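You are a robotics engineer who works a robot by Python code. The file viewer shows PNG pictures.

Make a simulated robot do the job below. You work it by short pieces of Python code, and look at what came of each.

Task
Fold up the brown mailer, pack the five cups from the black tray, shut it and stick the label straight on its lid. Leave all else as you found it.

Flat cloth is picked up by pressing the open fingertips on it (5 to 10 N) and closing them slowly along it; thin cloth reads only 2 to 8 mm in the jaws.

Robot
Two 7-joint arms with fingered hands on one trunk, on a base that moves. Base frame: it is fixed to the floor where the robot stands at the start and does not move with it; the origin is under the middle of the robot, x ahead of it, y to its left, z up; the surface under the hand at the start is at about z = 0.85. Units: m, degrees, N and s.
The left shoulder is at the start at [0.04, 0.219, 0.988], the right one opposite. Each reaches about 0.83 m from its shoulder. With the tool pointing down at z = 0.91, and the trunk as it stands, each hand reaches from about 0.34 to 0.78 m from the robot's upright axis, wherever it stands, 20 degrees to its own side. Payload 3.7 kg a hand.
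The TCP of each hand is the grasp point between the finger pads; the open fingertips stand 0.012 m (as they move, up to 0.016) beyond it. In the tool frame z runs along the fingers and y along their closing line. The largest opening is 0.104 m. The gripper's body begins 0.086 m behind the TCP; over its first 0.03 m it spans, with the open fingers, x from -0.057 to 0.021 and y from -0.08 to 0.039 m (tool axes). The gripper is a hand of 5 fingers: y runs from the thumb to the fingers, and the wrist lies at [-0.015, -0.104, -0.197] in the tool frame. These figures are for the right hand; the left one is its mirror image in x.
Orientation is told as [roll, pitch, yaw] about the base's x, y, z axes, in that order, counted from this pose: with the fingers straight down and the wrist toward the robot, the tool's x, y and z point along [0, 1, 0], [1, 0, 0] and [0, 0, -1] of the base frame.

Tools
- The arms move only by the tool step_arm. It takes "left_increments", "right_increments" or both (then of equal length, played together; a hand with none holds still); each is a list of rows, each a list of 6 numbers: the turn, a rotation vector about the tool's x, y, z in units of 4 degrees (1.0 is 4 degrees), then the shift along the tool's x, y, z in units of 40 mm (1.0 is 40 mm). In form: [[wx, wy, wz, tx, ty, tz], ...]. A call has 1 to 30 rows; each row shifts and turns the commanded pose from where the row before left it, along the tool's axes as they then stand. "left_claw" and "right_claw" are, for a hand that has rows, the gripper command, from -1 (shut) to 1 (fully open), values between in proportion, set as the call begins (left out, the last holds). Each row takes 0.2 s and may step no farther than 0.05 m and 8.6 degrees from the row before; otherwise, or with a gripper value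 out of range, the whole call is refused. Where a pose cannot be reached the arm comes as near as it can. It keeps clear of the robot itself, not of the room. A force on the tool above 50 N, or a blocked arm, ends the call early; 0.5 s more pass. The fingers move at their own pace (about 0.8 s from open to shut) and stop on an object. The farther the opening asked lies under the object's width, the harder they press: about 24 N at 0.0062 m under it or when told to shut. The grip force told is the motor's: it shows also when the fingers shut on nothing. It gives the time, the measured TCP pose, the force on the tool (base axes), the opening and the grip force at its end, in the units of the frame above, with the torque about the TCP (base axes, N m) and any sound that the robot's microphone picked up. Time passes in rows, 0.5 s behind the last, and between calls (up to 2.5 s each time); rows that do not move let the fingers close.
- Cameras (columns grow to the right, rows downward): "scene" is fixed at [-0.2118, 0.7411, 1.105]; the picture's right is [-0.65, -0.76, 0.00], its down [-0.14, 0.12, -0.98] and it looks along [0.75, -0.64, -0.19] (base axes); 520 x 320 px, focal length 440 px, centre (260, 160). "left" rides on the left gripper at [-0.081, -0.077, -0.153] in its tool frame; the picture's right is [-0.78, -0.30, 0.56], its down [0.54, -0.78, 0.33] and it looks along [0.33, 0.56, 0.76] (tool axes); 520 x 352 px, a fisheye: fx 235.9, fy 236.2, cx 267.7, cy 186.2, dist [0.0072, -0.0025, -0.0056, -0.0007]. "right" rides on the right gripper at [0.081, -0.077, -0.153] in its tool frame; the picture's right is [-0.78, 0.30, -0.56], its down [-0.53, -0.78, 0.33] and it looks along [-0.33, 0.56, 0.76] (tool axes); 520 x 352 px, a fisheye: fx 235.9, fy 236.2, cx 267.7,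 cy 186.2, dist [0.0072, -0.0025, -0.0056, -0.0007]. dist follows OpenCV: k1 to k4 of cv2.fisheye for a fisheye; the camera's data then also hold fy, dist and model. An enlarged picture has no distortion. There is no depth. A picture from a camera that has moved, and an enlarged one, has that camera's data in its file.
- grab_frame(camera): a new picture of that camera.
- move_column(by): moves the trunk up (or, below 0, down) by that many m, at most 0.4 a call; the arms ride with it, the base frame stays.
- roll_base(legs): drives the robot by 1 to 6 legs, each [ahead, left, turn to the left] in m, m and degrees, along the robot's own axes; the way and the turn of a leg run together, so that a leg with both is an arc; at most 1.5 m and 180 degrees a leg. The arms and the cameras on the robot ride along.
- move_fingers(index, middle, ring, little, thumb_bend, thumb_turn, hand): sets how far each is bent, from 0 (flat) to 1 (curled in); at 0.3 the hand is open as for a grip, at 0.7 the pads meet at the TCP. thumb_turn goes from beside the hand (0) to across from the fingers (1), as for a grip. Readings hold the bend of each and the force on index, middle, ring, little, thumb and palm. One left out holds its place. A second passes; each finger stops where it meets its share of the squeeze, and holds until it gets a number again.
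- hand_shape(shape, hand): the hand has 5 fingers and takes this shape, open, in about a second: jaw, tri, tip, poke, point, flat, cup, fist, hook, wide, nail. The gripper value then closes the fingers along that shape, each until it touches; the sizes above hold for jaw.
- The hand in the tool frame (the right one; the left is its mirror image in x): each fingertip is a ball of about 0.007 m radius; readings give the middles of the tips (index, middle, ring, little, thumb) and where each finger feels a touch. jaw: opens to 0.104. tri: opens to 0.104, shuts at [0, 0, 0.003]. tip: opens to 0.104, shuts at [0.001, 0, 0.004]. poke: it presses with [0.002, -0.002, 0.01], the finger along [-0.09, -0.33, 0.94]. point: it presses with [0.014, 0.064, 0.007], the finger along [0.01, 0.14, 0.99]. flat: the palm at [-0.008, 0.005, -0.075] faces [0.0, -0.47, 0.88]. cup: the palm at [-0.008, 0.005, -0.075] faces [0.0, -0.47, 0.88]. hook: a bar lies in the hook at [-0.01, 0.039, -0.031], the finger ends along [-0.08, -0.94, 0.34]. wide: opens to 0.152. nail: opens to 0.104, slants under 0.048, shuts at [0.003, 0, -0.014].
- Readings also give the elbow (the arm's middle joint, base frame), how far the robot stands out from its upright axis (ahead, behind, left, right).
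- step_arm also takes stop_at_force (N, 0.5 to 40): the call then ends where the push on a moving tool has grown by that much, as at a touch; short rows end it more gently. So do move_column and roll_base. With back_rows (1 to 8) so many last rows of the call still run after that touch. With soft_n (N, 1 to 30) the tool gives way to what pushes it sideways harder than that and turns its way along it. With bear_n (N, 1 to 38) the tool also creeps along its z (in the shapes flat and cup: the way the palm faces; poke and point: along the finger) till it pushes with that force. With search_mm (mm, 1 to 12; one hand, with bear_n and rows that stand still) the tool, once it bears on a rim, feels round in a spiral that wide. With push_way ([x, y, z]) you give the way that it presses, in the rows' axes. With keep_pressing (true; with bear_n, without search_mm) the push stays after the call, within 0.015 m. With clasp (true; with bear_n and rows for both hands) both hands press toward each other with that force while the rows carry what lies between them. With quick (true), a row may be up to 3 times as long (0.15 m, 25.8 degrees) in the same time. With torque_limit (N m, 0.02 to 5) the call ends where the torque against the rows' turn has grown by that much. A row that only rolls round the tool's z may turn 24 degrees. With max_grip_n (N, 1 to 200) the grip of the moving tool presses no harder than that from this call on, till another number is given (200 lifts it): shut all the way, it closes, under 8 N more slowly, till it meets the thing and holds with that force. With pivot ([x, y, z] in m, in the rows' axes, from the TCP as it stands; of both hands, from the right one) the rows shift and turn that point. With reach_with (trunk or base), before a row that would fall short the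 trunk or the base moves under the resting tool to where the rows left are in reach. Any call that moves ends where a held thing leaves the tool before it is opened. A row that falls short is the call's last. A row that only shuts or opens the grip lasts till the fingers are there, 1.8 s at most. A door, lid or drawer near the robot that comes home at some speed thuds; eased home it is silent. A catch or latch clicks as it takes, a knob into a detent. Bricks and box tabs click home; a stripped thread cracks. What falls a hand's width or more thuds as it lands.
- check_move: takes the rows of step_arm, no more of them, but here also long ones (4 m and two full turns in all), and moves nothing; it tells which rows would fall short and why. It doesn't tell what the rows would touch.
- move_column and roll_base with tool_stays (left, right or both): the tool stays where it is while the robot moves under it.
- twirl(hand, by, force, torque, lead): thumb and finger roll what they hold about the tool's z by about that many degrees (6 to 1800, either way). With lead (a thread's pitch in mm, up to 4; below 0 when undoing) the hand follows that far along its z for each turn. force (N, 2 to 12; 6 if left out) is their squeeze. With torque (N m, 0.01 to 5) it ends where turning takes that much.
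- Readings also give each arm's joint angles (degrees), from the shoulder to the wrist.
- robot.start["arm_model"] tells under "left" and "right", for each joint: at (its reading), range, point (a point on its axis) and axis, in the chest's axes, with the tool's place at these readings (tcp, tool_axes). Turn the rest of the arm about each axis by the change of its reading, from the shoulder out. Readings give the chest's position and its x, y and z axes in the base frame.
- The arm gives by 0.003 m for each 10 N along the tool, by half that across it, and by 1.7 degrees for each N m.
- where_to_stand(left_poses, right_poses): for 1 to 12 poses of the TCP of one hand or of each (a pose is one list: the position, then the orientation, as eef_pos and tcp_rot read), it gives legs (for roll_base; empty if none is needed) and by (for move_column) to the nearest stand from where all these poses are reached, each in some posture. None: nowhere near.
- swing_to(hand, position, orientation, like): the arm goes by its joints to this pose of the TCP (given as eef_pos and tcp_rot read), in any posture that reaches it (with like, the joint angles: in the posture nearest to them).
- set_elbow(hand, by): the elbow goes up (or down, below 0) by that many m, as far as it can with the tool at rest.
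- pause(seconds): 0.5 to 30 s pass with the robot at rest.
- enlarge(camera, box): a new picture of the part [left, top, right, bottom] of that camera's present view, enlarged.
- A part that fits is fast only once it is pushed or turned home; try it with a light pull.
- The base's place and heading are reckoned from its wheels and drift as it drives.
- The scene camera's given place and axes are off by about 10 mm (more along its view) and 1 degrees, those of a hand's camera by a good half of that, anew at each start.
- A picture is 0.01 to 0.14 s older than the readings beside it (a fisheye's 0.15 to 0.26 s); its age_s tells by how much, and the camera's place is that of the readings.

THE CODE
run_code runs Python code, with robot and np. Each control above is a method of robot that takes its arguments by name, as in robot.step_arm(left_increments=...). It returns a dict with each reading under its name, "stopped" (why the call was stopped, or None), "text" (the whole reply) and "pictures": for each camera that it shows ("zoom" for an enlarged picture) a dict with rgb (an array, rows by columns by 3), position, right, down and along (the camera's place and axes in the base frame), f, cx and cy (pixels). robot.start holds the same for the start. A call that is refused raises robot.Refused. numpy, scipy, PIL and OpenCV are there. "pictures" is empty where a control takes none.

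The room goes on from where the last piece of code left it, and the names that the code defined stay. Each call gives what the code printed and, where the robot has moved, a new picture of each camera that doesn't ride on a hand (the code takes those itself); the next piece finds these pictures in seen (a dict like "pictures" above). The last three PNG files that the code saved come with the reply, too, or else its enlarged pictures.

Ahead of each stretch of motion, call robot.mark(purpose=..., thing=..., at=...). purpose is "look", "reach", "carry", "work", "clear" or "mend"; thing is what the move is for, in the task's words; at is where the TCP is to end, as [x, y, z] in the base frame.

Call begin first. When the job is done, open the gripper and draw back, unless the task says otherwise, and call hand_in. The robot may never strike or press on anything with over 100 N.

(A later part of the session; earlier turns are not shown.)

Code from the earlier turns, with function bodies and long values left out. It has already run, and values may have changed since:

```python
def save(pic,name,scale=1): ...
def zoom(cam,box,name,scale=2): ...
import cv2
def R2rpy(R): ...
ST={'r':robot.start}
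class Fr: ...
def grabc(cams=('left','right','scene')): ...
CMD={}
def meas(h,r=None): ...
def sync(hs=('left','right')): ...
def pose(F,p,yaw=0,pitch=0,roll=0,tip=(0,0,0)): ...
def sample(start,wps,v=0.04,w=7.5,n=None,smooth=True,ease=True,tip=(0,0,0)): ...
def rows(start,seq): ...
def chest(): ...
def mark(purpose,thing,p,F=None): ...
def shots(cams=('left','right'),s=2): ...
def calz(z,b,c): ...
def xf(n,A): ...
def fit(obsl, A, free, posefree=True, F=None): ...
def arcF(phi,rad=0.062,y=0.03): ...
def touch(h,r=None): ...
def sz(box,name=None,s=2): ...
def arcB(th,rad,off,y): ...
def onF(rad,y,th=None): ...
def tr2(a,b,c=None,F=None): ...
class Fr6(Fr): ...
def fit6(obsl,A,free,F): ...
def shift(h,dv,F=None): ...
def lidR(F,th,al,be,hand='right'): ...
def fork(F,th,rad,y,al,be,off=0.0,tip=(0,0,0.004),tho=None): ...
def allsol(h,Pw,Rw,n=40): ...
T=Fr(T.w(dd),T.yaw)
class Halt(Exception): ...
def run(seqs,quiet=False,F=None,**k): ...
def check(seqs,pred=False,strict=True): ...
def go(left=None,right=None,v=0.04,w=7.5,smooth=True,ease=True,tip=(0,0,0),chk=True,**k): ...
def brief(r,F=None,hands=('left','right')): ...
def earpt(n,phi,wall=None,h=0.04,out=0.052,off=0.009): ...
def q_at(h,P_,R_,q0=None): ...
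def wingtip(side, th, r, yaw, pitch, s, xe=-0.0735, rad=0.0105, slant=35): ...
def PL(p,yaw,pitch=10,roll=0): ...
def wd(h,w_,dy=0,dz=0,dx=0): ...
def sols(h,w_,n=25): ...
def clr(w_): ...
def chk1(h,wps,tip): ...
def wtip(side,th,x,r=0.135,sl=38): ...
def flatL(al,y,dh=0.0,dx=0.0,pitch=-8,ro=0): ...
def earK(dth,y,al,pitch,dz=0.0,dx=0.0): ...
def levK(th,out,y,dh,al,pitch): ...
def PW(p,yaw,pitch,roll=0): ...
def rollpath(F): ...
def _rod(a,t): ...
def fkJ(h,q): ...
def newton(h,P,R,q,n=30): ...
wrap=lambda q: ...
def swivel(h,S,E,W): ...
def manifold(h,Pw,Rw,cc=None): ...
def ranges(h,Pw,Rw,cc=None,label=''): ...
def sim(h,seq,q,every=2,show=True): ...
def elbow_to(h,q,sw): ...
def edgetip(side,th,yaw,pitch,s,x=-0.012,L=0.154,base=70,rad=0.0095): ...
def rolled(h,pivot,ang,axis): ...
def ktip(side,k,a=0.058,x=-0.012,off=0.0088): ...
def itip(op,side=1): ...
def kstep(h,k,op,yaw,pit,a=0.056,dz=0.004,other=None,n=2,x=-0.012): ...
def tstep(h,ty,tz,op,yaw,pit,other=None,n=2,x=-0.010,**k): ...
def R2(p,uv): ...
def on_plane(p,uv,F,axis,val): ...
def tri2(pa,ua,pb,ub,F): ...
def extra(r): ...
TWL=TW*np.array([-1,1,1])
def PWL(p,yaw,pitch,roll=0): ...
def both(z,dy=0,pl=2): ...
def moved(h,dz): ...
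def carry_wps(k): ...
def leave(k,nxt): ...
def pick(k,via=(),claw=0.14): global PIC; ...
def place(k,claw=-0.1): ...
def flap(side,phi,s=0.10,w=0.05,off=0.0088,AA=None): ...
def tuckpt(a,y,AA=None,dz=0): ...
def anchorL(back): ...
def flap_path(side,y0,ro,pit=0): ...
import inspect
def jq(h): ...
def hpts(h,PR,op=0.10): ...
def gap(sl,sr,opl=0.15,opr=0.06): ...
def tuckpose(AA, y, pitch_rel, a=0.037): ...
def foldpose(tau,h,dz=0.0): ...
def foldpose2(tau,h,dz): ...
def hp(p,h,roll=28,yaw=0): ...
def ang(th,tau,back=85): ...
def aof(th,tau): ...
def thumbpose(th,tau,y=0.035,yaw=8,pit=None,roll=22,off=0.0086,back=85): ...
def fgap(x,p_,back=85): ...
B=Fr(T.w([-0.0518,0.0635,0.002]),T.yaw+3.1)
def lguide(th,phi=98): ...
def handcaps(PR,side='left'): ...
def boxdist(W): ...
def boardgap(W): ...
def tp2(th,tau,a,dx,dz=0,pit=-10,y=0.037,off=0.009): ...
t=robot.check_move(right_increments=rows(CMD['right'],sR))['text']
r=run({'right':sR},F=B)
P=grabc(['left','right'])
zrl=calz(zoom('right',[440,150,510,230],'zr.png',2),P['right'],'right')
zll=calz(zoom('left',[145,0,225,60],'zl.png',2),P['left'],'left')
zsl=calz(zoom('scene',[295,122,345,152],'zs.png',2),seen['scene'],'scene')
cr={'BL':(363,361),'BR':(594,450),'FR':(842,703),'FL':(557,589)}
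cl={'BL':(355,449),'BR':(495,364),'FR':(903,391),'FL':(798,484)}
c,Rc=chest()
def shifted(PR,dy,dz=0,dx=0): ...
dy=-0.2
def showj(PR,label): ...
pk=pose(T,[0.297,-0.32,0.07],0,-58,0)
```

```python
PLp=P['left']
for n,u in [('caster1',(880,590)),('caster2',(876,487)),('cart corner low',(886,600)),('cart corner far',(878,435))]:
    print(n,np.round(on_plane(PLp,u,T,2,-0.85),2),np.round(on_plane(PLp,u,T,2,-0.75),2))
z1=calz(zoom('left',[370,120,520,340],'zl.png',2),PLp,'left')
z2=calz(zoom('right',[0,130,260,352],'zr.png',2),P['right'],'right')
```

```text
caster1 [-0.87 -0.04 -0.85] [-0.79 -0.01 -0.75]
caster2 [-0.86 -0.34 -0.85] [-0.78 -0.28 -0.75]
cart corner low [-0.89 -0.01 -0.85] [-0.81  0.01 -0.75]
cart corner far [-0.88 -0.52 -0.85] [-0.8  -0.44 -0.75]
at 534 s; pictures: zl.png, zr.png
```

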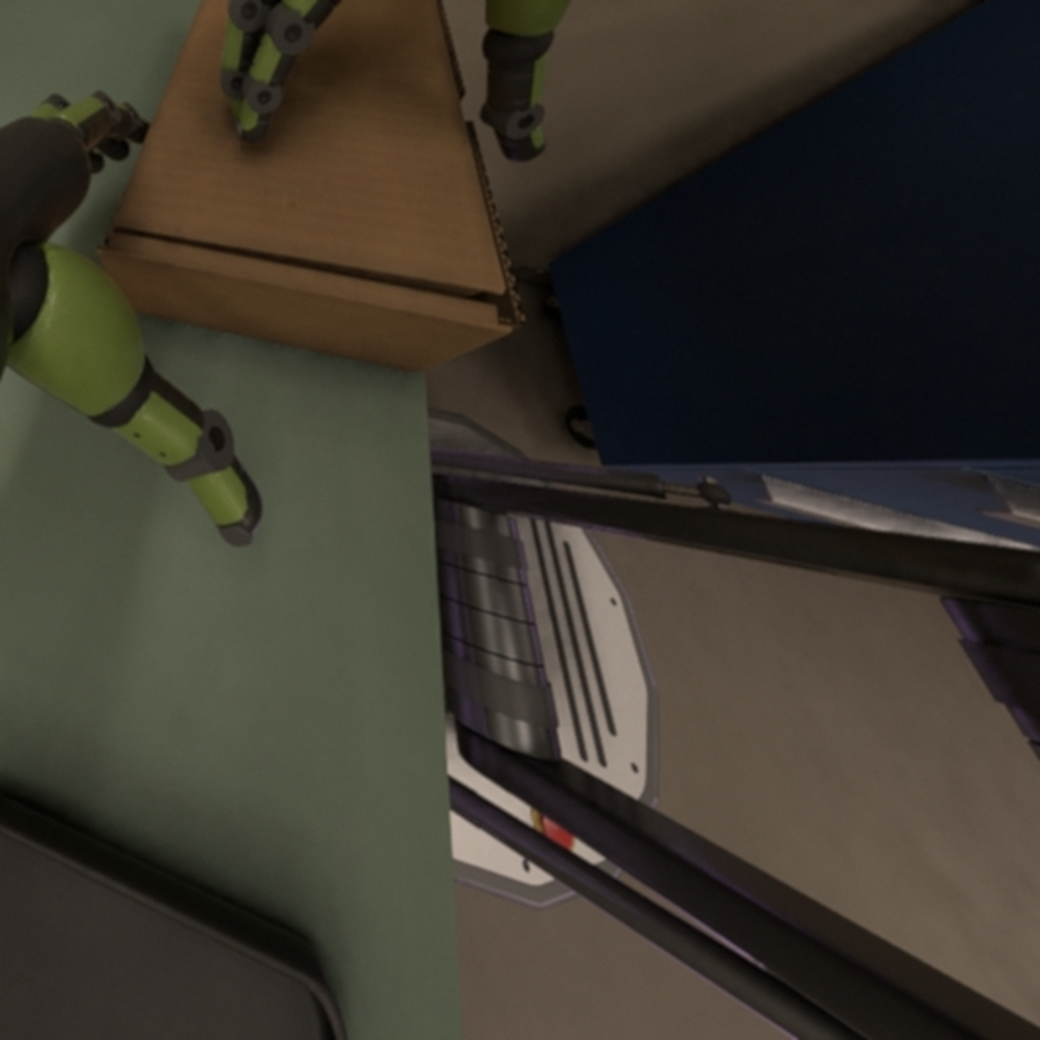

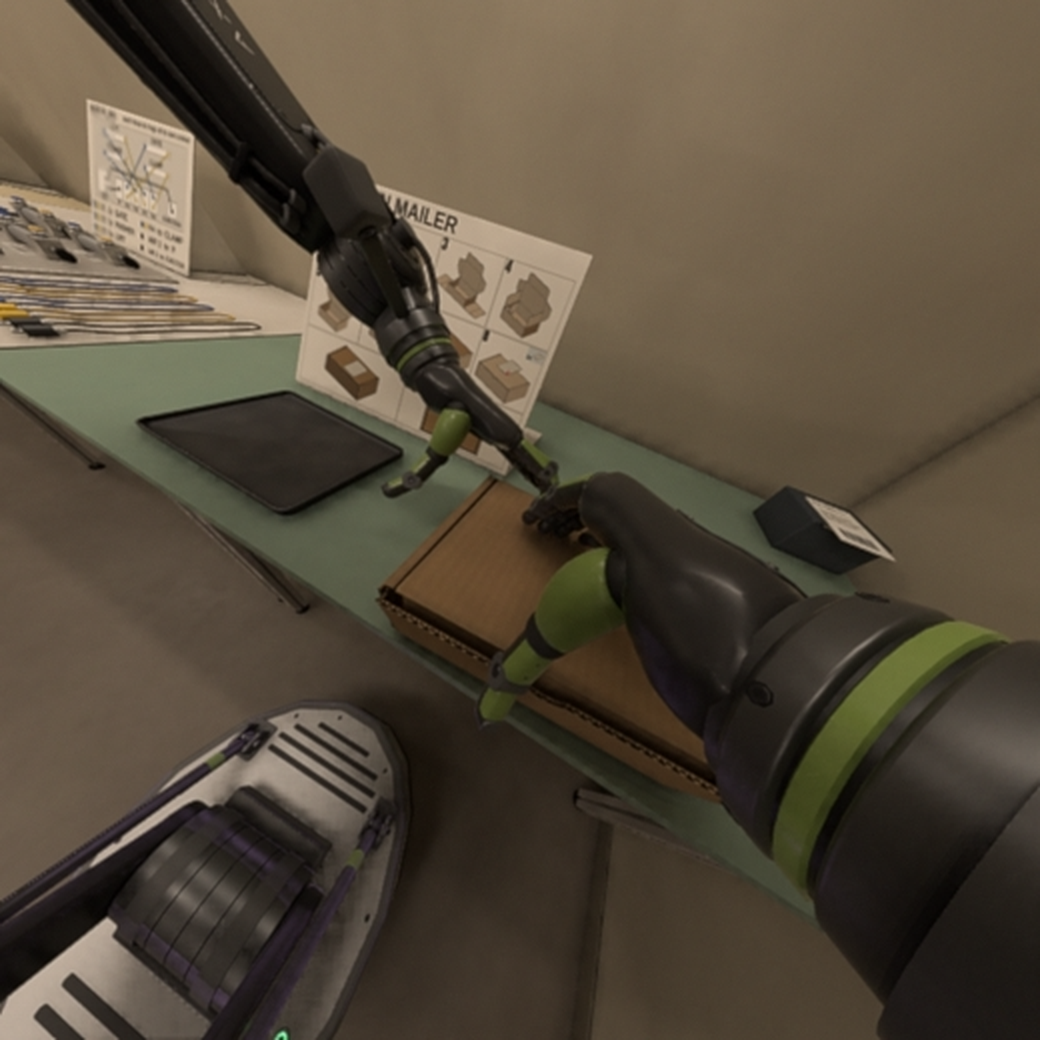

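```python
B=Fr(T.w([-0.0435,0.066,0.002]),T.yaw+2.8)
up=sample(CMD['right'],[shift('right',[0.002,0,0.025],B),shift('right',[0.05,-0.05,0.11],B)],v=0.03)
qu=sim('right',up,jq('right'),every=3)
RDY=pose(T,[0.175,-0.12,0.16],0,-52,0)
o=manifold('right',*RDY); c,Rc=chest()
for b in ('N+','N-'):
  for sw in (-50,-30):
    c_=[x for x in o if x[0]==b and abs(x[1]-sw)<4]
    if not c_: continue
    qt=c_[0][2]; print(b,sw,np.round(qt))
    for s in np.linspace(0,1,7):
        q=qu+(qt-qu)*s; p_,r_,pts,J=fkJ('right',q); PR=(Rc@p_+c,Rc@r_)
        cp=handcaps(PR,'right')
        print('   ',np.round(T.l(PR[0]),2),'elb',np.round(T.l(Rc@pts[3]+c),2),'wr',np.round(T.l(Rc@pts[5]+c),2),'zmin %.2f'%min(W[:,2].min()-r2 for W,r2 in cp),'box %.2f'%min(boxdist(W).min()-r2 for W,r2 in cp),'board %.2f'%min(boardgap(W).min()-r2 for W,r2 in cp))
wl=[PWL([0.098,0.07,0.10],-58,2,-35),PWL([0.06,0.20,0.16],-50,6,-35),PWL([0.03,0.33,0.17],-45,8,-35)]
sL=sample(CMD['left'],wl,v=0.04,tip=TWL); q=sim('left',sL,jq('left'),every=3)
for PR in sL:
    cp=handcaps(PR); print(np.round(B.l(PR[0]+PR[1]@TWL),3),'box %.3f'%min(boxdist(W).min()-r_ for W,r_ in cp),'board %.3f'%min(boardgap(W).min()-r_ for W,r_ in cp))
```

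```text
0 [-51. 109.  10. 135. -17. -26. 133.] elb [-0.28  -0.22   0.427] wr [-0.179 -0.016  0.242] sw -123  
3 [-21. 116.  -8. 134.  -6. -13. 135.] elb [-0.307 -0.208  0.497] wr [-0.151 -0.04   0.314] sw -126  
5 [-16. 118. -10. 128.  -5.  -5. 137.] elb [-0.316 -0.203  0.513] wr [-0.128 -0.064  0.336] sw -127  
N+ -50 [   6.   43.    4.   94. -152.   14. -165.]
    [-0.01  0.06  0.19] elb [-0.32 -0.2   0.51] wr [-0.13 -0.06  0.34] zmin 0.17 box 0.07 board 0.20
    [0.04 0.01 0.21] elb [-0.34 -0.23  0.45] wr [-0.11 -0.09  0.33] zmin 0.18 box 0.08 board 0.20
    [ 0.1  -0.03  0.26] elb [-0.35 -0.24  0.39] wr [-0.1  -0.11  0.32] zmin 0.19 box 0.10 board 0.20
    [ 0.12 -0.04  0.3 ] elb [-0.36 -0.24  0.32] wr [-0.09 -0.13  0.3 ] zmin 0.21 box 0.12 board 0.23
    [ 0.13 -0.05  0.29] elb [-0.36 -0.22  0.26] wr [-0.07 -0.14  0.27] zmin 0.20 box 0.12 board 0.29
    [ 0.15 -0.07  0.23] elb [-0.35 -0.19  0.2 ] wr [-0.06 -0.15  0.24] zmin 0.19 box 0.10 board 0.26
    [ 0.17 -0.12  0.16] elb [-0.33 -0.14  0.15] wr [-0.04 -0.13  0.2 ] zmin 0.09 box 0.06 board 0.29
N+ -30 [  10.   29.   17.   94. -131.   24.  158.]
    [-0.01  0.06  0.19] elb [-0.32 -0.2   0.51] wr [-0.13 -0.06  0.34] zmin 0.17 box 0.07 board 0.20
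    [0.03 0.05 0.23] elb [-0.34 -0.23  0.44] wr [-0.11 -0.08  0.34] zmin 0.19 box 0.09 board 0.20
    [0.06 0.03 0.26] elb [-0.35 -0.24  0.37] wr [-0.1  -0.11  0.33] zmin 0.20 box 0.10 board 0.22
    [ 0.1  -0.01  0.27] elb [-0.36 -0.23  0.29] wr [-0.08 -0.13  0.31] zmin 0.20 box 0.10 board 0.24
    [ 0.13 -0.05  0.26] elb [-0.35 -0.2   0.21] wr [-0.07 -0.15  0.29] zmin 0.19 box 0.09 board 0.27
    [ 0.16 -0.1   0.22] elb [-0.34 -0.15  0.15] wr [-0.06 -0.15  0.25] zmin 0.15 box 0.09 board 0.30
    [ 0.17 -0.12  0.16] elb [-0.32 -0.08  0.11] wr [-0.04 -0.13  0.2 ] zmin 0.09 box 0.06 board 0.29
N- -50 [  6.  43.   4.  94.  28. -14.  15.]
    [-0.01  0.06  0.19] elb [-0.32 -0.2   0.51] wr [-0.13 -0.06  0.34] zmin 0.17 box 0.07 board 0.20
    [0.04 0.03 0.21] elb [-0.34 -0.23  0.45] wr [-0.11 -0.09  0.33] zmin 0.18 box 0.08 board 0.21
    [ 0.08 -0.01  0.23] elb [-0.35 -0.24  0.39] wr [-0.1  -0.11  0.32] zmin 0.18 box 0.08 board 0.24
    [ 0.11 -0.05  0.24] elb [-0.36 -0.24  0.32] wr [-0.09 -0.13  0.3 ] zmin 0.18 box 0.08 board 0.27
    [ 0.14 -0.09  0.23] elb [-0.36 -0.22  0.26] wr [-0.07 -0.14  0.27] zmin 0.16 box 0.08 board 0.30
    [ 0.16 -0.11  0.2 ] elb [-0.35 -0.19  0.2 ] wr [-0.06 -0.15  0.24] zmin 0.13 box 0.08 board 0.32
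    [ 0.17 -0.12  0.16] elb [-0.33 -0.14  0.15] wr [-0.04 -0.13  0.2 ] zmin 0.09 box 0.06 board 0.29
N- -30 [ 10.  29.  17.  94.  49. -24. -22.]
    [-0.01  0.06  0.19] elb [-0.32 -0.2   0.51] wr [-0.13 -0.06  0.34] zmin 0.17 box 0.07 board 0.20
    [0.05 0.03 0.23] elb [-0.34 -0.23  0.44] wr [-0.11 -0.08  0.34] zmin 0.19 box 0.09 board 0.21
    [ 0.09 -0.01  0.26] elb [-0.35 -0.24  0.37] wr [-0.1  -0.11  0.33] zmin 0.20 box 0.10 board 0.25
    [ 0.13 -0.07  0.27] elb [-0.36 -0.23  0.29] wr [-0.08 -0.13  0.31] zmin 0.20 box 0.10 board 0.29
    [ 0.15 -0.11  0.25] elb [-0.35 -0.2   0.21] wr [-0.07 -0.15  0.29] zmin 0.18 box 0.11 board 0.32
    [ 0.16 -0.13  0.21] elb [-0.34 -0.15  0.15] wr [-0.06 -0.15  0.25] zmin 0.14 box 0.10 board 0.32
    [ 0.17 -0.12  0.16] elb [-0.32 -0.08  0.11] wr [-0.04 -0.13  0.2 ] zmin 0.09 box 0.06 board 0.29
0 [  98.   -2. -140.   70.   18.   31.  125.] elb [-0.109  0.507  0.405] wr [0.045 0.341 0.218] sw -138  
3 [ 114.   10. -144.   89.   19.   29.  129.] elb [-0.135  0.573  0.489] wr [0.02  0.417 0.294] sw -142  
5 [ 123.   20. -149.  103.   18.   27.  129.] elb [-0.169  0.626  0.525] wr [-0.02   0.478  0.32 ] sw -143 BAD [3] 
6 [ 126.   25. -152.  107.   17.   27.  128.] elb [-0.188  0.651  0.535] wr [-0.035  0.513  0.326] sw -143 BAD [3] 
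7 [ 130.   29. -157.  111.   15.   29.  127.] elb [-0.209  0.674  0.542] wr [-0.049  0.547  0.331] sw -143 BAD [3] 
8 [ 134.   34. -162.  113.   13.   31.  126.] elb [-0.231  0.694  0.548] wr [-0.063  0.582  0.335] sw -143 BAD [3] 
9 [ 135.   36. -165.  113.   12.   32.  125.] elb [-0.241  0.703  0.549] wr [-0.069  0.598  0.336] sw -143 BAD [3] 
[0.091 0.05  0.075] box -0.003 board 0.068
[0.099 0.072 0.102] box 0.005 board 0.068
[0.096 0.103 0.124] box 0.016 board 0.080
[0.085 0.134 0.14 ] box 0.028 board 0.100
[0.071 0.167 0.153] box 0.058 board 0.121
[0.06  0.202 0.16 ] box 0.091 board 0.138
[0.05  0.239 0.165] box 0.124 board 0.151
[0.042 0.276 0.168] box 0.159 board 0.163
[0.034 0.313 0.17 ] box 0.194 board 0.173
[0.03 0.33 0.17] box 0.211 board 0.178
at 534 s; pictures: none, as the robot has not moved
```

```python
wl=[PWL([0.104,0.07,0.092],-57,2,-36),PWL([0.075,0.19,0.15],-42,5,-39),PWL([0.03,0.32,0.17],-30,6,-40)]
sL=sample(CMD['left'],wl,v=0.04,tip=TWL)
up=sample(CMD['right'],[shift('right',[0.001,0,0.02],B),shift('right',[0.05,-0.05,0.11],B)],n=len(sL))
sq={'left':sL,'right':up}
t=robot.check_move(**{h+'_increments':rows(CMD[h],s) for h,s in sq.items()})['text']; print(t[:200]); assert 'fall short' not in t
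mark('clear','shut mailer',B.l(up[-1][0]))
r=run(sq,F=B)
print(r['left_joint angles'],r['right_joint angles'])
P=grabc(['left','right'])
save(P['left'],'left.png',2); save(P['right'],'right.png',2)
zs=calz(zoom('scene',[295,130,445,235],'zs.png',2),seen['scene'],'scene')
```

```text
left hand would fall short: row 9 (row 9: joint 3, 7 at its end (1 is at the shoulder); short by 0.019 m and 2.0 degrees; another posture of the arm reaches the last pose; with reach_with the robot lo
Traceback (most recent call last):
  File "code263", line 5, in <module>
    t=robot.check_move(**{h+'_increments':rows(CMD[h],s) for h,s in sq.items()})['text']; print(t[:200]); assert 'fall short' not in t
                                                                                                                 ^^^^^^^^^^^^^^^^^^^^^
AssertionError
at 534 s; pictures: scene
```

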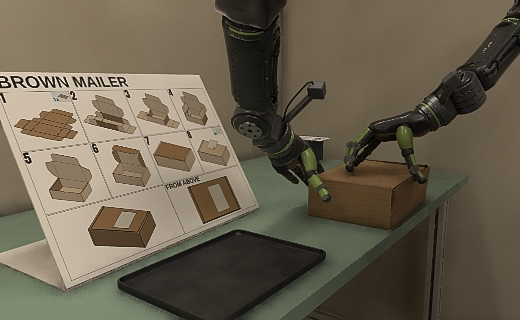

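```python
def showL(PR,label):
    o=ranges('left',*PR,label=label)
    for b in ('N+','N-'):
        for sw in (-110,-80,-50):
            c_=[x for x in o if x[0]==b and abs(x[1]-sw)<4]
            if c_: x=c_[0]; print('    ',b,int(x[1]),np.round(x[2]),'elb',np.round(x[3],2))
for yw,pit,ro in [(-30,6,-40),(-45,0,-20),(-60,0,-10),(-20,0,-25)]:
    showL(shifted(PWL([0.045,0,0.085],yw,pit,ro),-0.19),'press %s'%((yw,pit,ro),))
for tipp,ypr in [([0.03,0.32,0.15],(-30,0,-40)),([0.04,0.30,0.14],(-35,0,-45)),([0.05,0.30,0.15],(-45,0,-40)),([0.03,0.28,0.15],(-25,0,-45))]:
    wl=[PWL([0.104,0.07,0.09],-57,0,-37),PWL([0.08,0.19,0.13],(ypr[0]-55)/2,0,-41),PWL(tipp,*ypr)]
    sL=sample(CMD['left'],wl,v=0.04,tip=TWL); print(tipp,ypr,robot.check_move(left_increments=rows(CMD['left'],sL))['text'].split('\n')[0][:120]); q=sim('left',sL,jq('left'),every=20)
```

```text
press (-30, 6, -40) wrist [-0.089  0.456  0.234] N+ [-134,5] | N- [-134,21]
     N+ -106 [  89.   37. -117.  113. -113.   17. -108.] elb [-0.18  0.71  0.36]
     N+ -79 [  61.   41.  -83.  113. -111.   40. -126.] elb [-0.22  0.72  0.26]
     N+ -47 [  32.   30.  -47.  113. -118.   65. -140.] elb [-0.27  0.67  0.15]
     N- -106 [  89.   37. -117.  113.   67.  -17.   72.] elb [-0.18  0.71  0.36]
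     N- -79 [ 61.  41. -83. 113.  69. -40.  54.] elb [-0.22  0.72  0.26]
     N- -47 [ 32.  30. -47. 113.  62. -65.  40.] elb [-0.27  0.67  0.15]
press (-45, 0, -20) wrist [-0.081  0.444  0.253] N+ [-134,-33] [3,19] | N- [-137,19]
     N+ -107 [  92.   35. -117.  113. -112.   25. -130.] elb [-0.17  0.7   0.38]
     N+ -78 [  63.   39.  -82.  113. -114.   48. -147.] elb [-0.21  0.71  0.26]
     N+ -49 [  38.   29.  -50.  113. -122.   71. -160.] elb [-0.25  0.66  0.16]
     N- -107 [  92.   35. -117.  113.   68.  -25.   50.] elb [-0.17  0.7   0.38]
     N- -78 [ 63.  39. -82. 113.  66. -48.  33.] elb [-0.21  0.71  0.26]
     N- -49 [ 38.  29. -50. 113.  58. -71.  20.] elb [-0.25  0.66  0.16]
press (-60, 0, -10) wrist [-0.055  0.442  0.265] N+ [-139,-80] [-26,17] | N- [-139,17]
     N+ -107 [  93.   33. -116.  108.  -96.   28. -163.] elb [-0.16  0.69  0.38]
     N+ -80 [  68.   37.  -84.  108. -105.   50. -169.] elb [-0.19  0.7   0.28]
     N- -107 [  93.   33. -116.  108.   84.  -28.   17.] elb [-0.16  0.69  0.38]
     N- -77 [ 65.  37. -80. 108.  73. -53.  10.] elb [-0.2   0.7   0.27]
     N- -46 [ 40.  26. -47. 108.  61. -77.  -1.] elb [-0.24  0.65  0.16]
press (-20, 0, -25) wrist [-0.147  0.405  0.246] N+ [-120,-2] | N- [-138,18]
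     N+ -108 [  92.   29. -121.  123. -154.   43.  -65.] elb [-0.15  0.67  0.38]
     N+ -76 [  61.   35.  -86.  123. -146.   58.  -98.] elb [-0.2   0.69  0.25]
     N+ -47 [  34.   28.  -57.  123. -148.   72. -122.] elb [-0.27  0.65  0.14]
     N- -108 [  92.   29. -121.  123.   26.  -43.  115.] elb [-0.15  0.67  0.38]
     N- -76 [ 61.  35. -86. 123.  34. -58.  82.] elb [-0.2   0.69  0.25]
     N- -47 [ 34.  28. -57. 123.  32. -72.  58.] elb [-0.27  0.65  0.14]
[0.03, 0.32, 0.15] (-30, 0, -40) every row is in reach
0 [  97.   -1. -139.   69.   18.   32.  124.] elb [-0.108  0.511  0.399] wr [0.048 0.346 0.213] sw -137  
7 [ 121.   49. -151.  122.   19.    9.  118.] elb [-0.249  0.757  0.472] wr [-0.118  0.578  0.279] sw -127 BAD [3] 
8 [ 124.   52. -155.  125.   18.    8.  117.] elb [-0.266  0.767  0.473] wr [-0.133  0.591  0.28 ] sw -127 BAD [3] 
[0.04, 0.3, 0.14] (-35, 0, -45) every row is in reach
0 [  97.   -1. -139.   69.   18.   32.  124.] elb [-0.108  0.512  0.399] wr [0.048 0.347 0.214] sw -137  
7 [ 115.   49. -149.  116.   18.   18.  117.] elb [-0.239  0.755  0.455] wr [-0.098  0.589  0.258] sw -128 BAD [3] 
[0.05, 0.3, 0.15] (-45, 0, -40) every row is in reach
0 [  97.   -2. -139.   69.   18.   32.  124.] elb [-0.108  0.511  0.398] wr [0.047 0.345 0.212] sw -137  
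7 [ 118.   39. -151.  107.   15.   29.  118.] elb [-0.207  0.716  0.481] wr [-0.047  0.577  0.278] sw -134 BAD [3] 
8 [ 120.   41. -153.  108.   14.   29.  118.] elb [-0.219  0.726  0.484] wr [-0.055  0.592  0.28 ] sw -134 BAD [3] 
[0.03, 0.28, 0.15] (-25, 0, -45) every row is in reach
0 [  97.   -1. -139.   69.   18.   32.  124.] elb [-0.108  0.511  0.399] wr [0.048 0.346 0.213] sw -137  
7 [ 110.   54. -139.  128.   22.   -3.  118.] elb [-0.252  0.771  0.43 ] wr [-0.144  0.551  0.268] sw -117
at 534 s; pictures: scene
```

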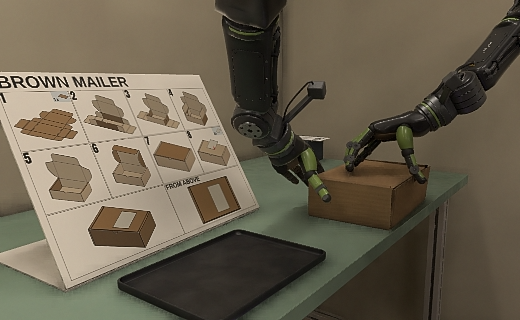

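```python
wl=[PWL([0.104,0.07,0.09],-57,0,-37),PWL([0.08,0.19,0.13],-41,0,-41),PWL([0.03,0.295,0.15],-26,0,-44)]
sL=sample(CMD['left'],wl,v=0.04,tip=TWL)
up=sample(CMD['right'],[shift('right',[0.001,0,0.02],B),shift('right',[0.05,-0.05,0.11],B)],n=len(sL))
sq={'left':sL,'right':up}
t=robot.check_move(**{h+'_increments':rows(CMD[h],s) for h,s in sq.items()})['text']; print(t[:100]); assert 'fall short' not in t
mark('clear','shut mailer',B.l(up[-1][0]))
r=run(sq,F=B)
print(r['left_joint angles'],r['right_joint angles'])
P=grabc(['left','right'])
save(P['left'],'left.png',2); save(P['right'],'right.png',2)
zs=calz(zoom('scene',[295,130,445,235],'zs.png',2),seen['scene'],'scene')
```

```text
every row is in reach
left fingertips at the last pose, as now bent (base frame): [[0.258, 0.305, 1.
t 536.4 stopped: None
  left tcp [-0.0427  0.3261  0.1413] ypr [-25.6   0.  -44.1] F [-0.3 -0.   0.3] ff [0.0, 0.1, 0.0, 0.0, 0.1, 0.2] open 0.1516 err [2.2 0.1 4.3] elbow [-0.262  0.775  0.445]
  right tcp [ 0.0297 -0.0078  0.186 ] ypr [  8.1 -10.9  25.2] F [-0.6  0.2  0. ] ff [0.0, 0.0, 0.1, 0.1, 0.0, 0.1] open 0.1164 err [0.  2.  1.1] elbow [-0.32  -0.201  0.513]
[116.6, 54.6, -145.3, 128.3, 5.1, 0.4, 134.1] [-14.0, 118.8, -11.3, 129.2, -4.6, -4.3, 136.9]
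at 536 s; pictures: scene, left.png, right.png, zs.png
```

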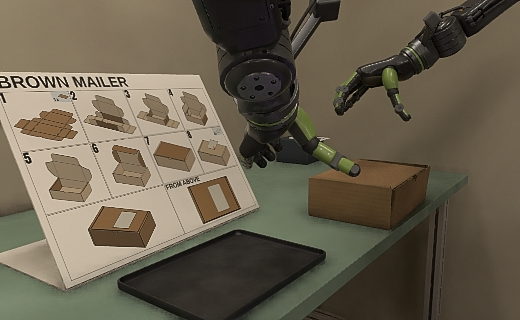

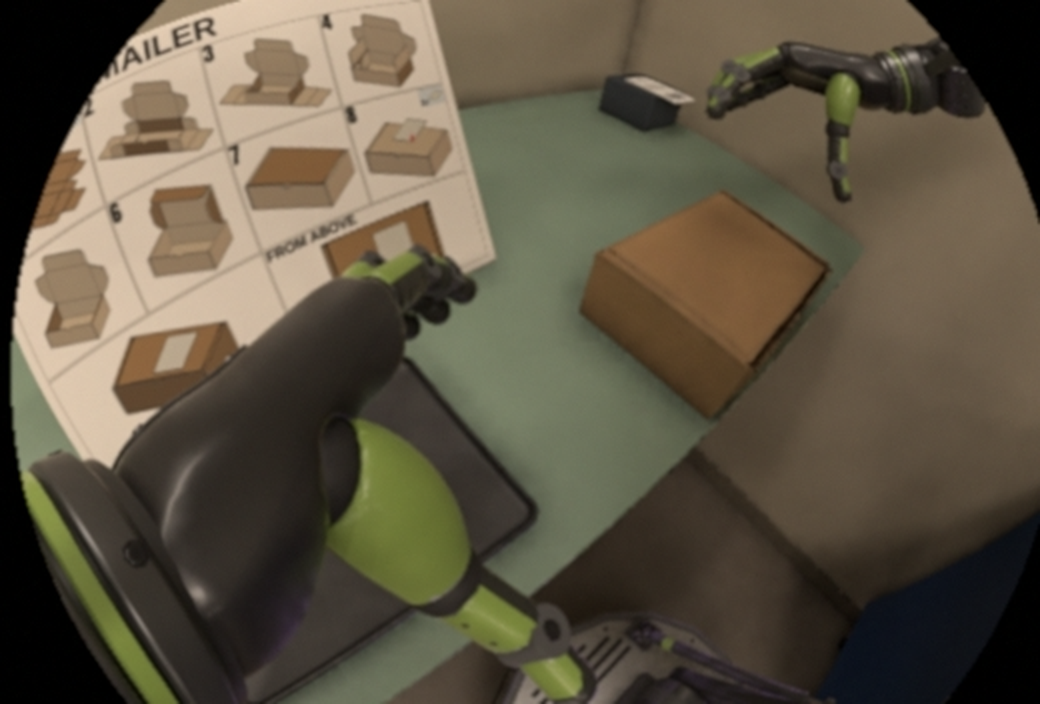

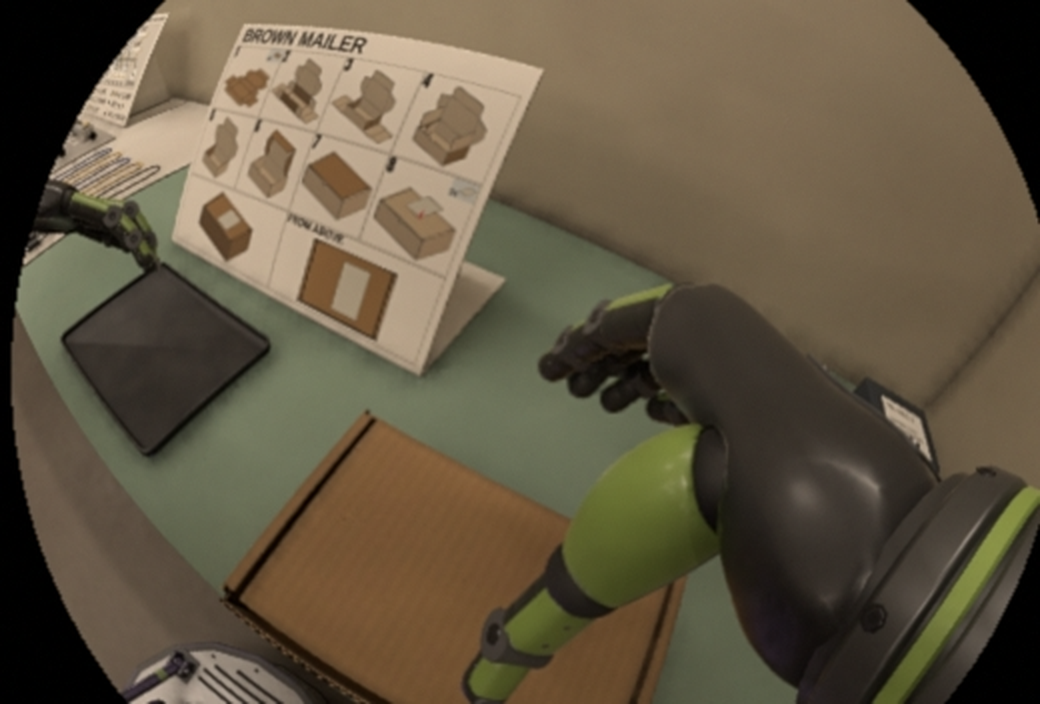

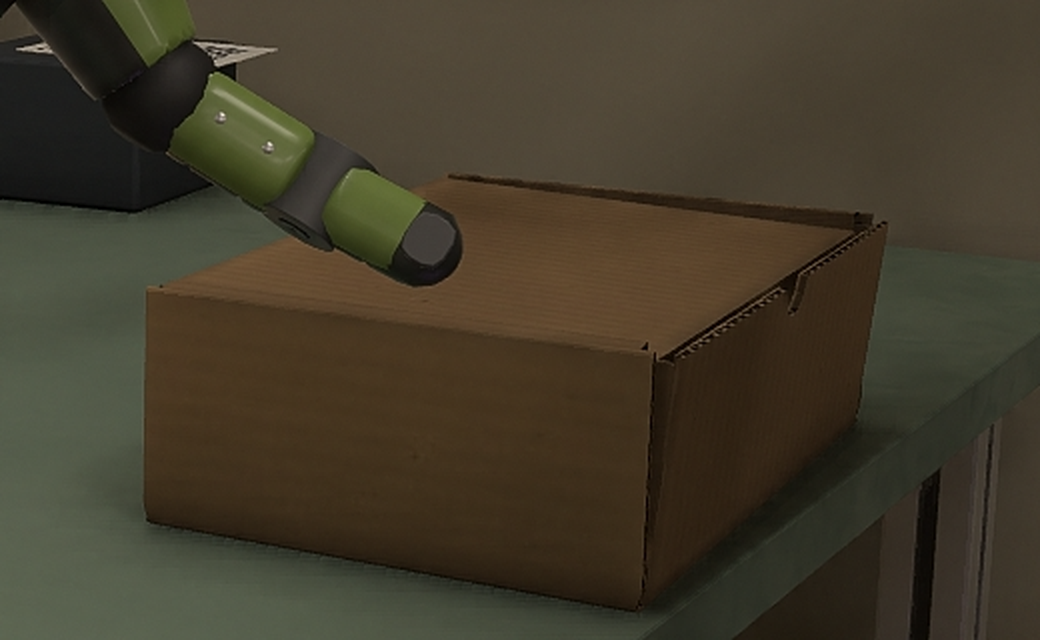

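```python
zb=calz(zoom('right',[140,110,210,178],'zb.png',2),P['right'],'right')
qu=jq('right'); RDY=pose(T,[0.175,-0.12,0.16],0,-52,0)
o=manifold('right',*RDY)
qt=[x for x in o if x[0]=='N-' and abs(x[1]+42)<4][0][2]; print(np.round(qt))
mark('reach','label on its dispenser',[0.175,-0.12,0.16],T)
r=robot.swing_to(hand='right',position=[float(x) for x in RDY[0]],orientation=[float(x) for x in R2rpy(RDY[1])],like=[float(x) for x in qt]); ST['r']=r; brief(r,T); extra(r)
CMD['right']=RDY if np.linalg.norm(meas('right')[0]-RDY[0])<0.004 else meas('right')
print(r['right_joint angles'],r['stands out'] if 'stands out' in r else None)
P=shots(['right'])
```

```text
[  7.  37.  10.  94.  41. -18.  -5.]
t 539.4 stopped: None
  left tcp [-0.1023  0.3891  0.1438] ypr [-23.    0.1 -44.2] F [ 1.1 -0.8  0. ] ff [0.0, 0.0, 0.0, 0.1, 0.0, 0.0] open 0.1516 err [ 2.  -0.3  4.8] elbow [-0.26   0.774  0.447]
  right tcp [ 0.1739 -0.1201  0.1609] ypr [  0.  -52.2  -0.3] F [ 0.2 -0.1  0. ] ff [0.1, 0.0, 0.1, 0.1, 0.0, 0.0] open 0.1164 err [ 187.3 -177.7  -26. ] elbow [-0.338 -0.153  0.16 ]
[5.6, 46.7, 1.8, 95.3, 16.2, -13.1, 30.2] [0.637, 0.297, 0.547, 0.52]
at 539 s; pictures: scene, zb.png, right.png
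```

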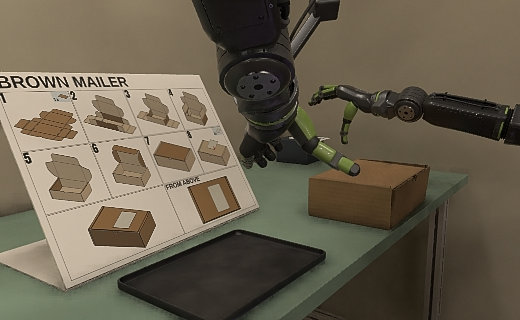

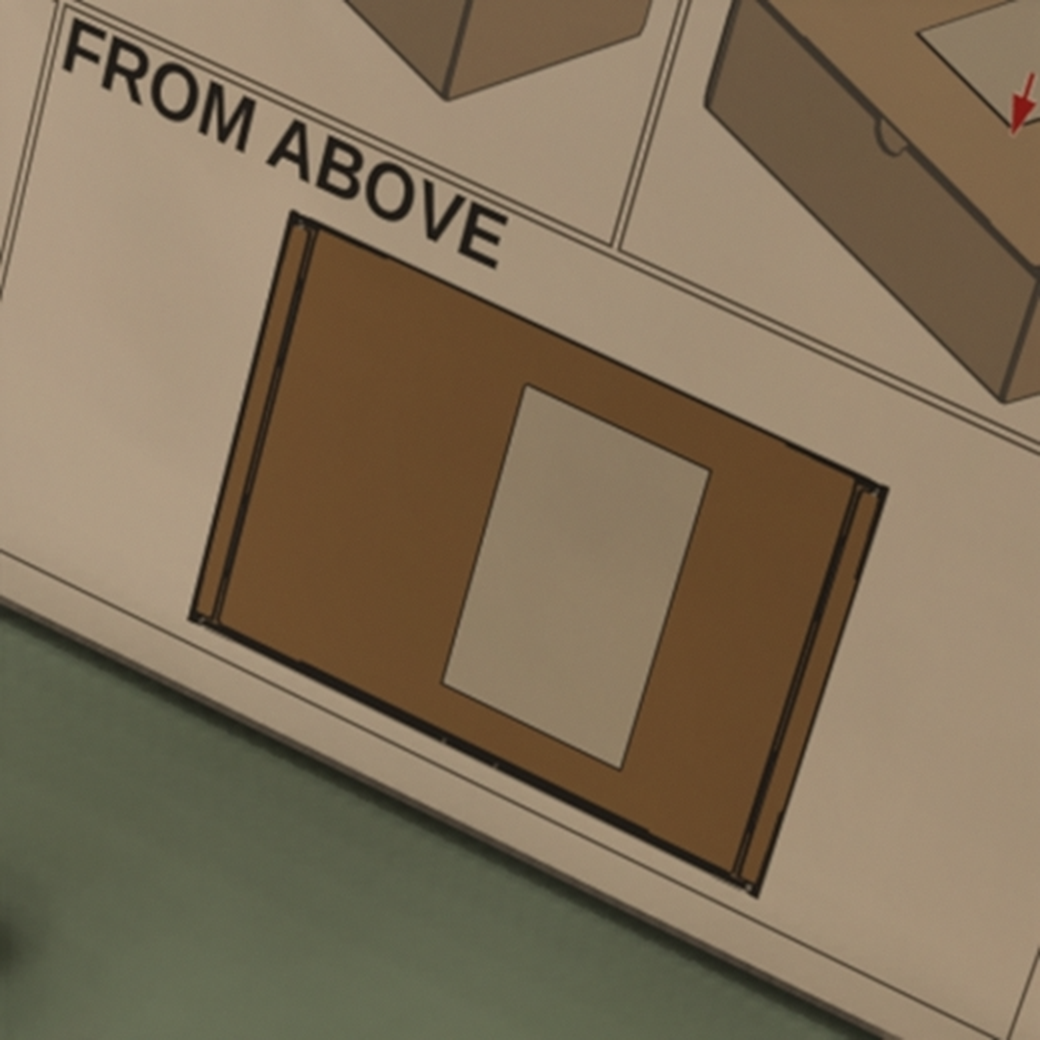

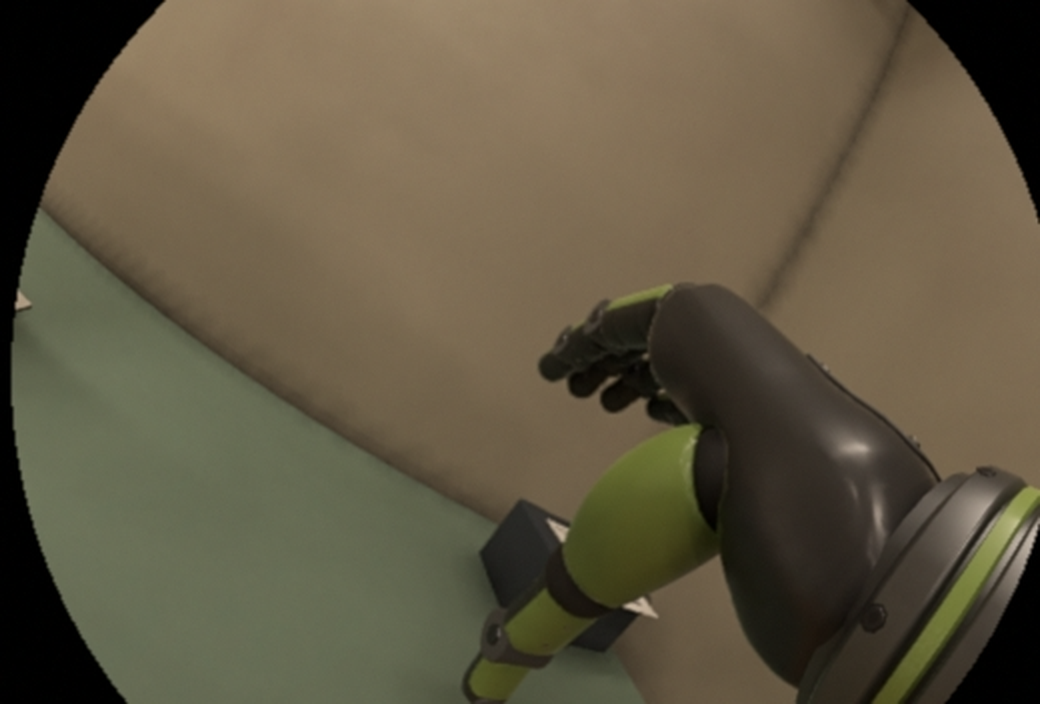

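```python
H_=cv2.getPerspectiveTransform(np.float32([(293,210),(888,488),(757,897),(190,620)]),np.float32([(0.080,0.1228),(0.080,-0.1228),(-0.080,-0.1228),(-0.080,0.1228)]))
lb=cv2.perspectiveTransform(np.float32([[(525,383),(711,470),(622,770),(441,683)]]),H_)[0]; print(lb,lb.mean(0))
r=robot.set_elbow(hand='right',by=-0.045); ST['r']=r; brief(r,T,hands=('right',)); print(r['right_joint angles'],r['stands out'])
assert T.l(np.array(r['right_elbow']))[1]>-0.125
r=robot.roll_base(legs=[[0.002,-0.19,0]]); ST['r']=r; sync(); brief(r,T); extra(r); print(r['robot x, y, heading'])
P=shots(['left','right'])
```

```text
[[ 0.0585  0.0188]
 [ 0.0586 -0.0581]
 [-0.0584 -0.0586]
 [-0.0587  0.0189]] [-0.     -0.0198]
t 540.6 stopped: None
  right tcp [ 0.1756 -0.12    0.1607] ypr [  0.1 -52.3   0. ] F [ 0.5  0.7 -1.1] ff [0.0, 0.1, 0.0, 0.0, 0.0, 0.1] open 0.1164 err [0.6 0.  0.7] elbow [-0.324 -0.098  0.116]
[8.1, 32.9, 14.0, 95.3, 46.4, -21.4, -14.3] [0.637, 0.297, 0.548, 0.51]
t 542.8 stopped: None
  left tcp [-0.0884  0.2011  0.1425] ypr [-23.2   0.4 -43.7] F [-0.7 -0.1 -0.9] ff [0.0, 0.0, 0.1, 0.0, 0.0, 0.0] open 0.1516 err [0. 0. 0.] elbow [-0.246  0.585  0.449]
  right tcp [ 0.1904 -0.3105  0.159 ] ypr [ -0.1 -51.7   0.2] F [0.2 0.5 0.1] ff [0.0, 0.0, 0.1, 0.1, 0.0, 0.0] open 0.1164 err [0. 0. 0.] elbow [-0.311 -0.284  0.118]
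[-0.088, -0.0327, 15.1]
at 543 s; pictures: scene, left.png, right.png
```

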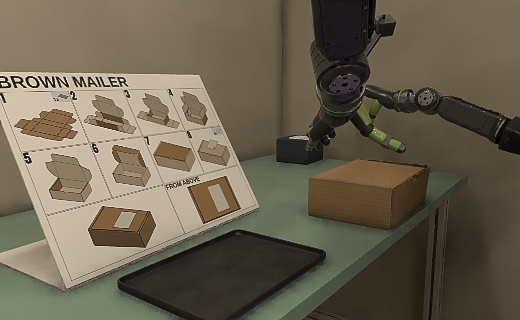

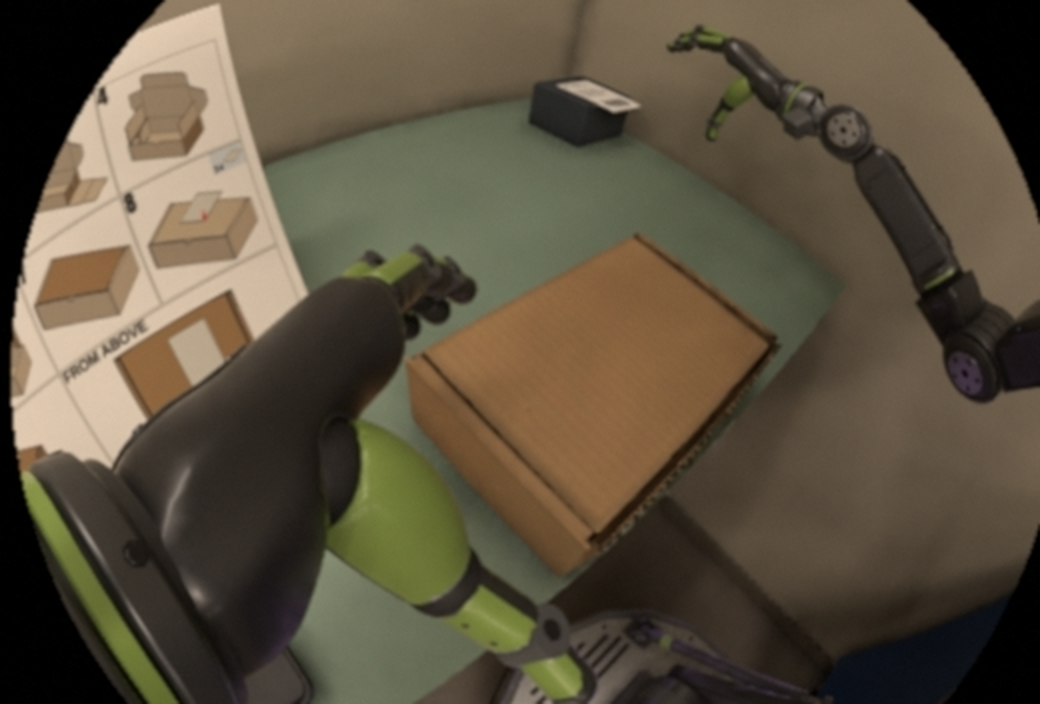

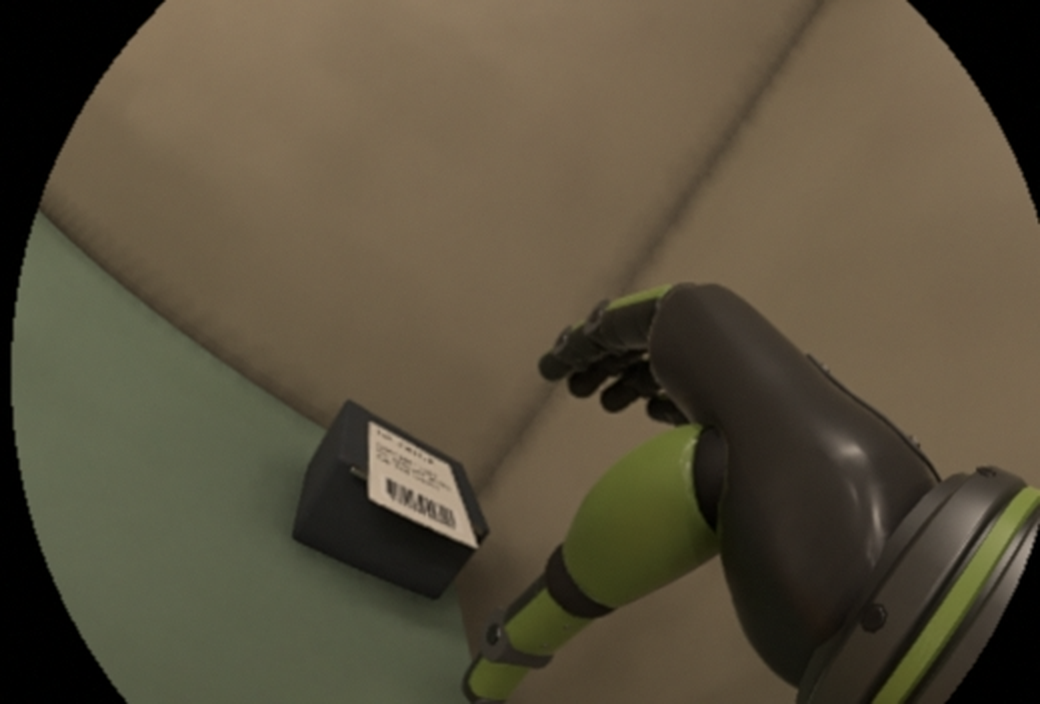

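```python
zr=calz(zoom('right',[140,192,255,307],'zr.png',2),P['right'],'right')
zl=calz(zoom('left',[255,20,330,85],'zl.png',2),P['left'],'left')
```

```text
at 543 s; pictures: zr.png, zl.png
```

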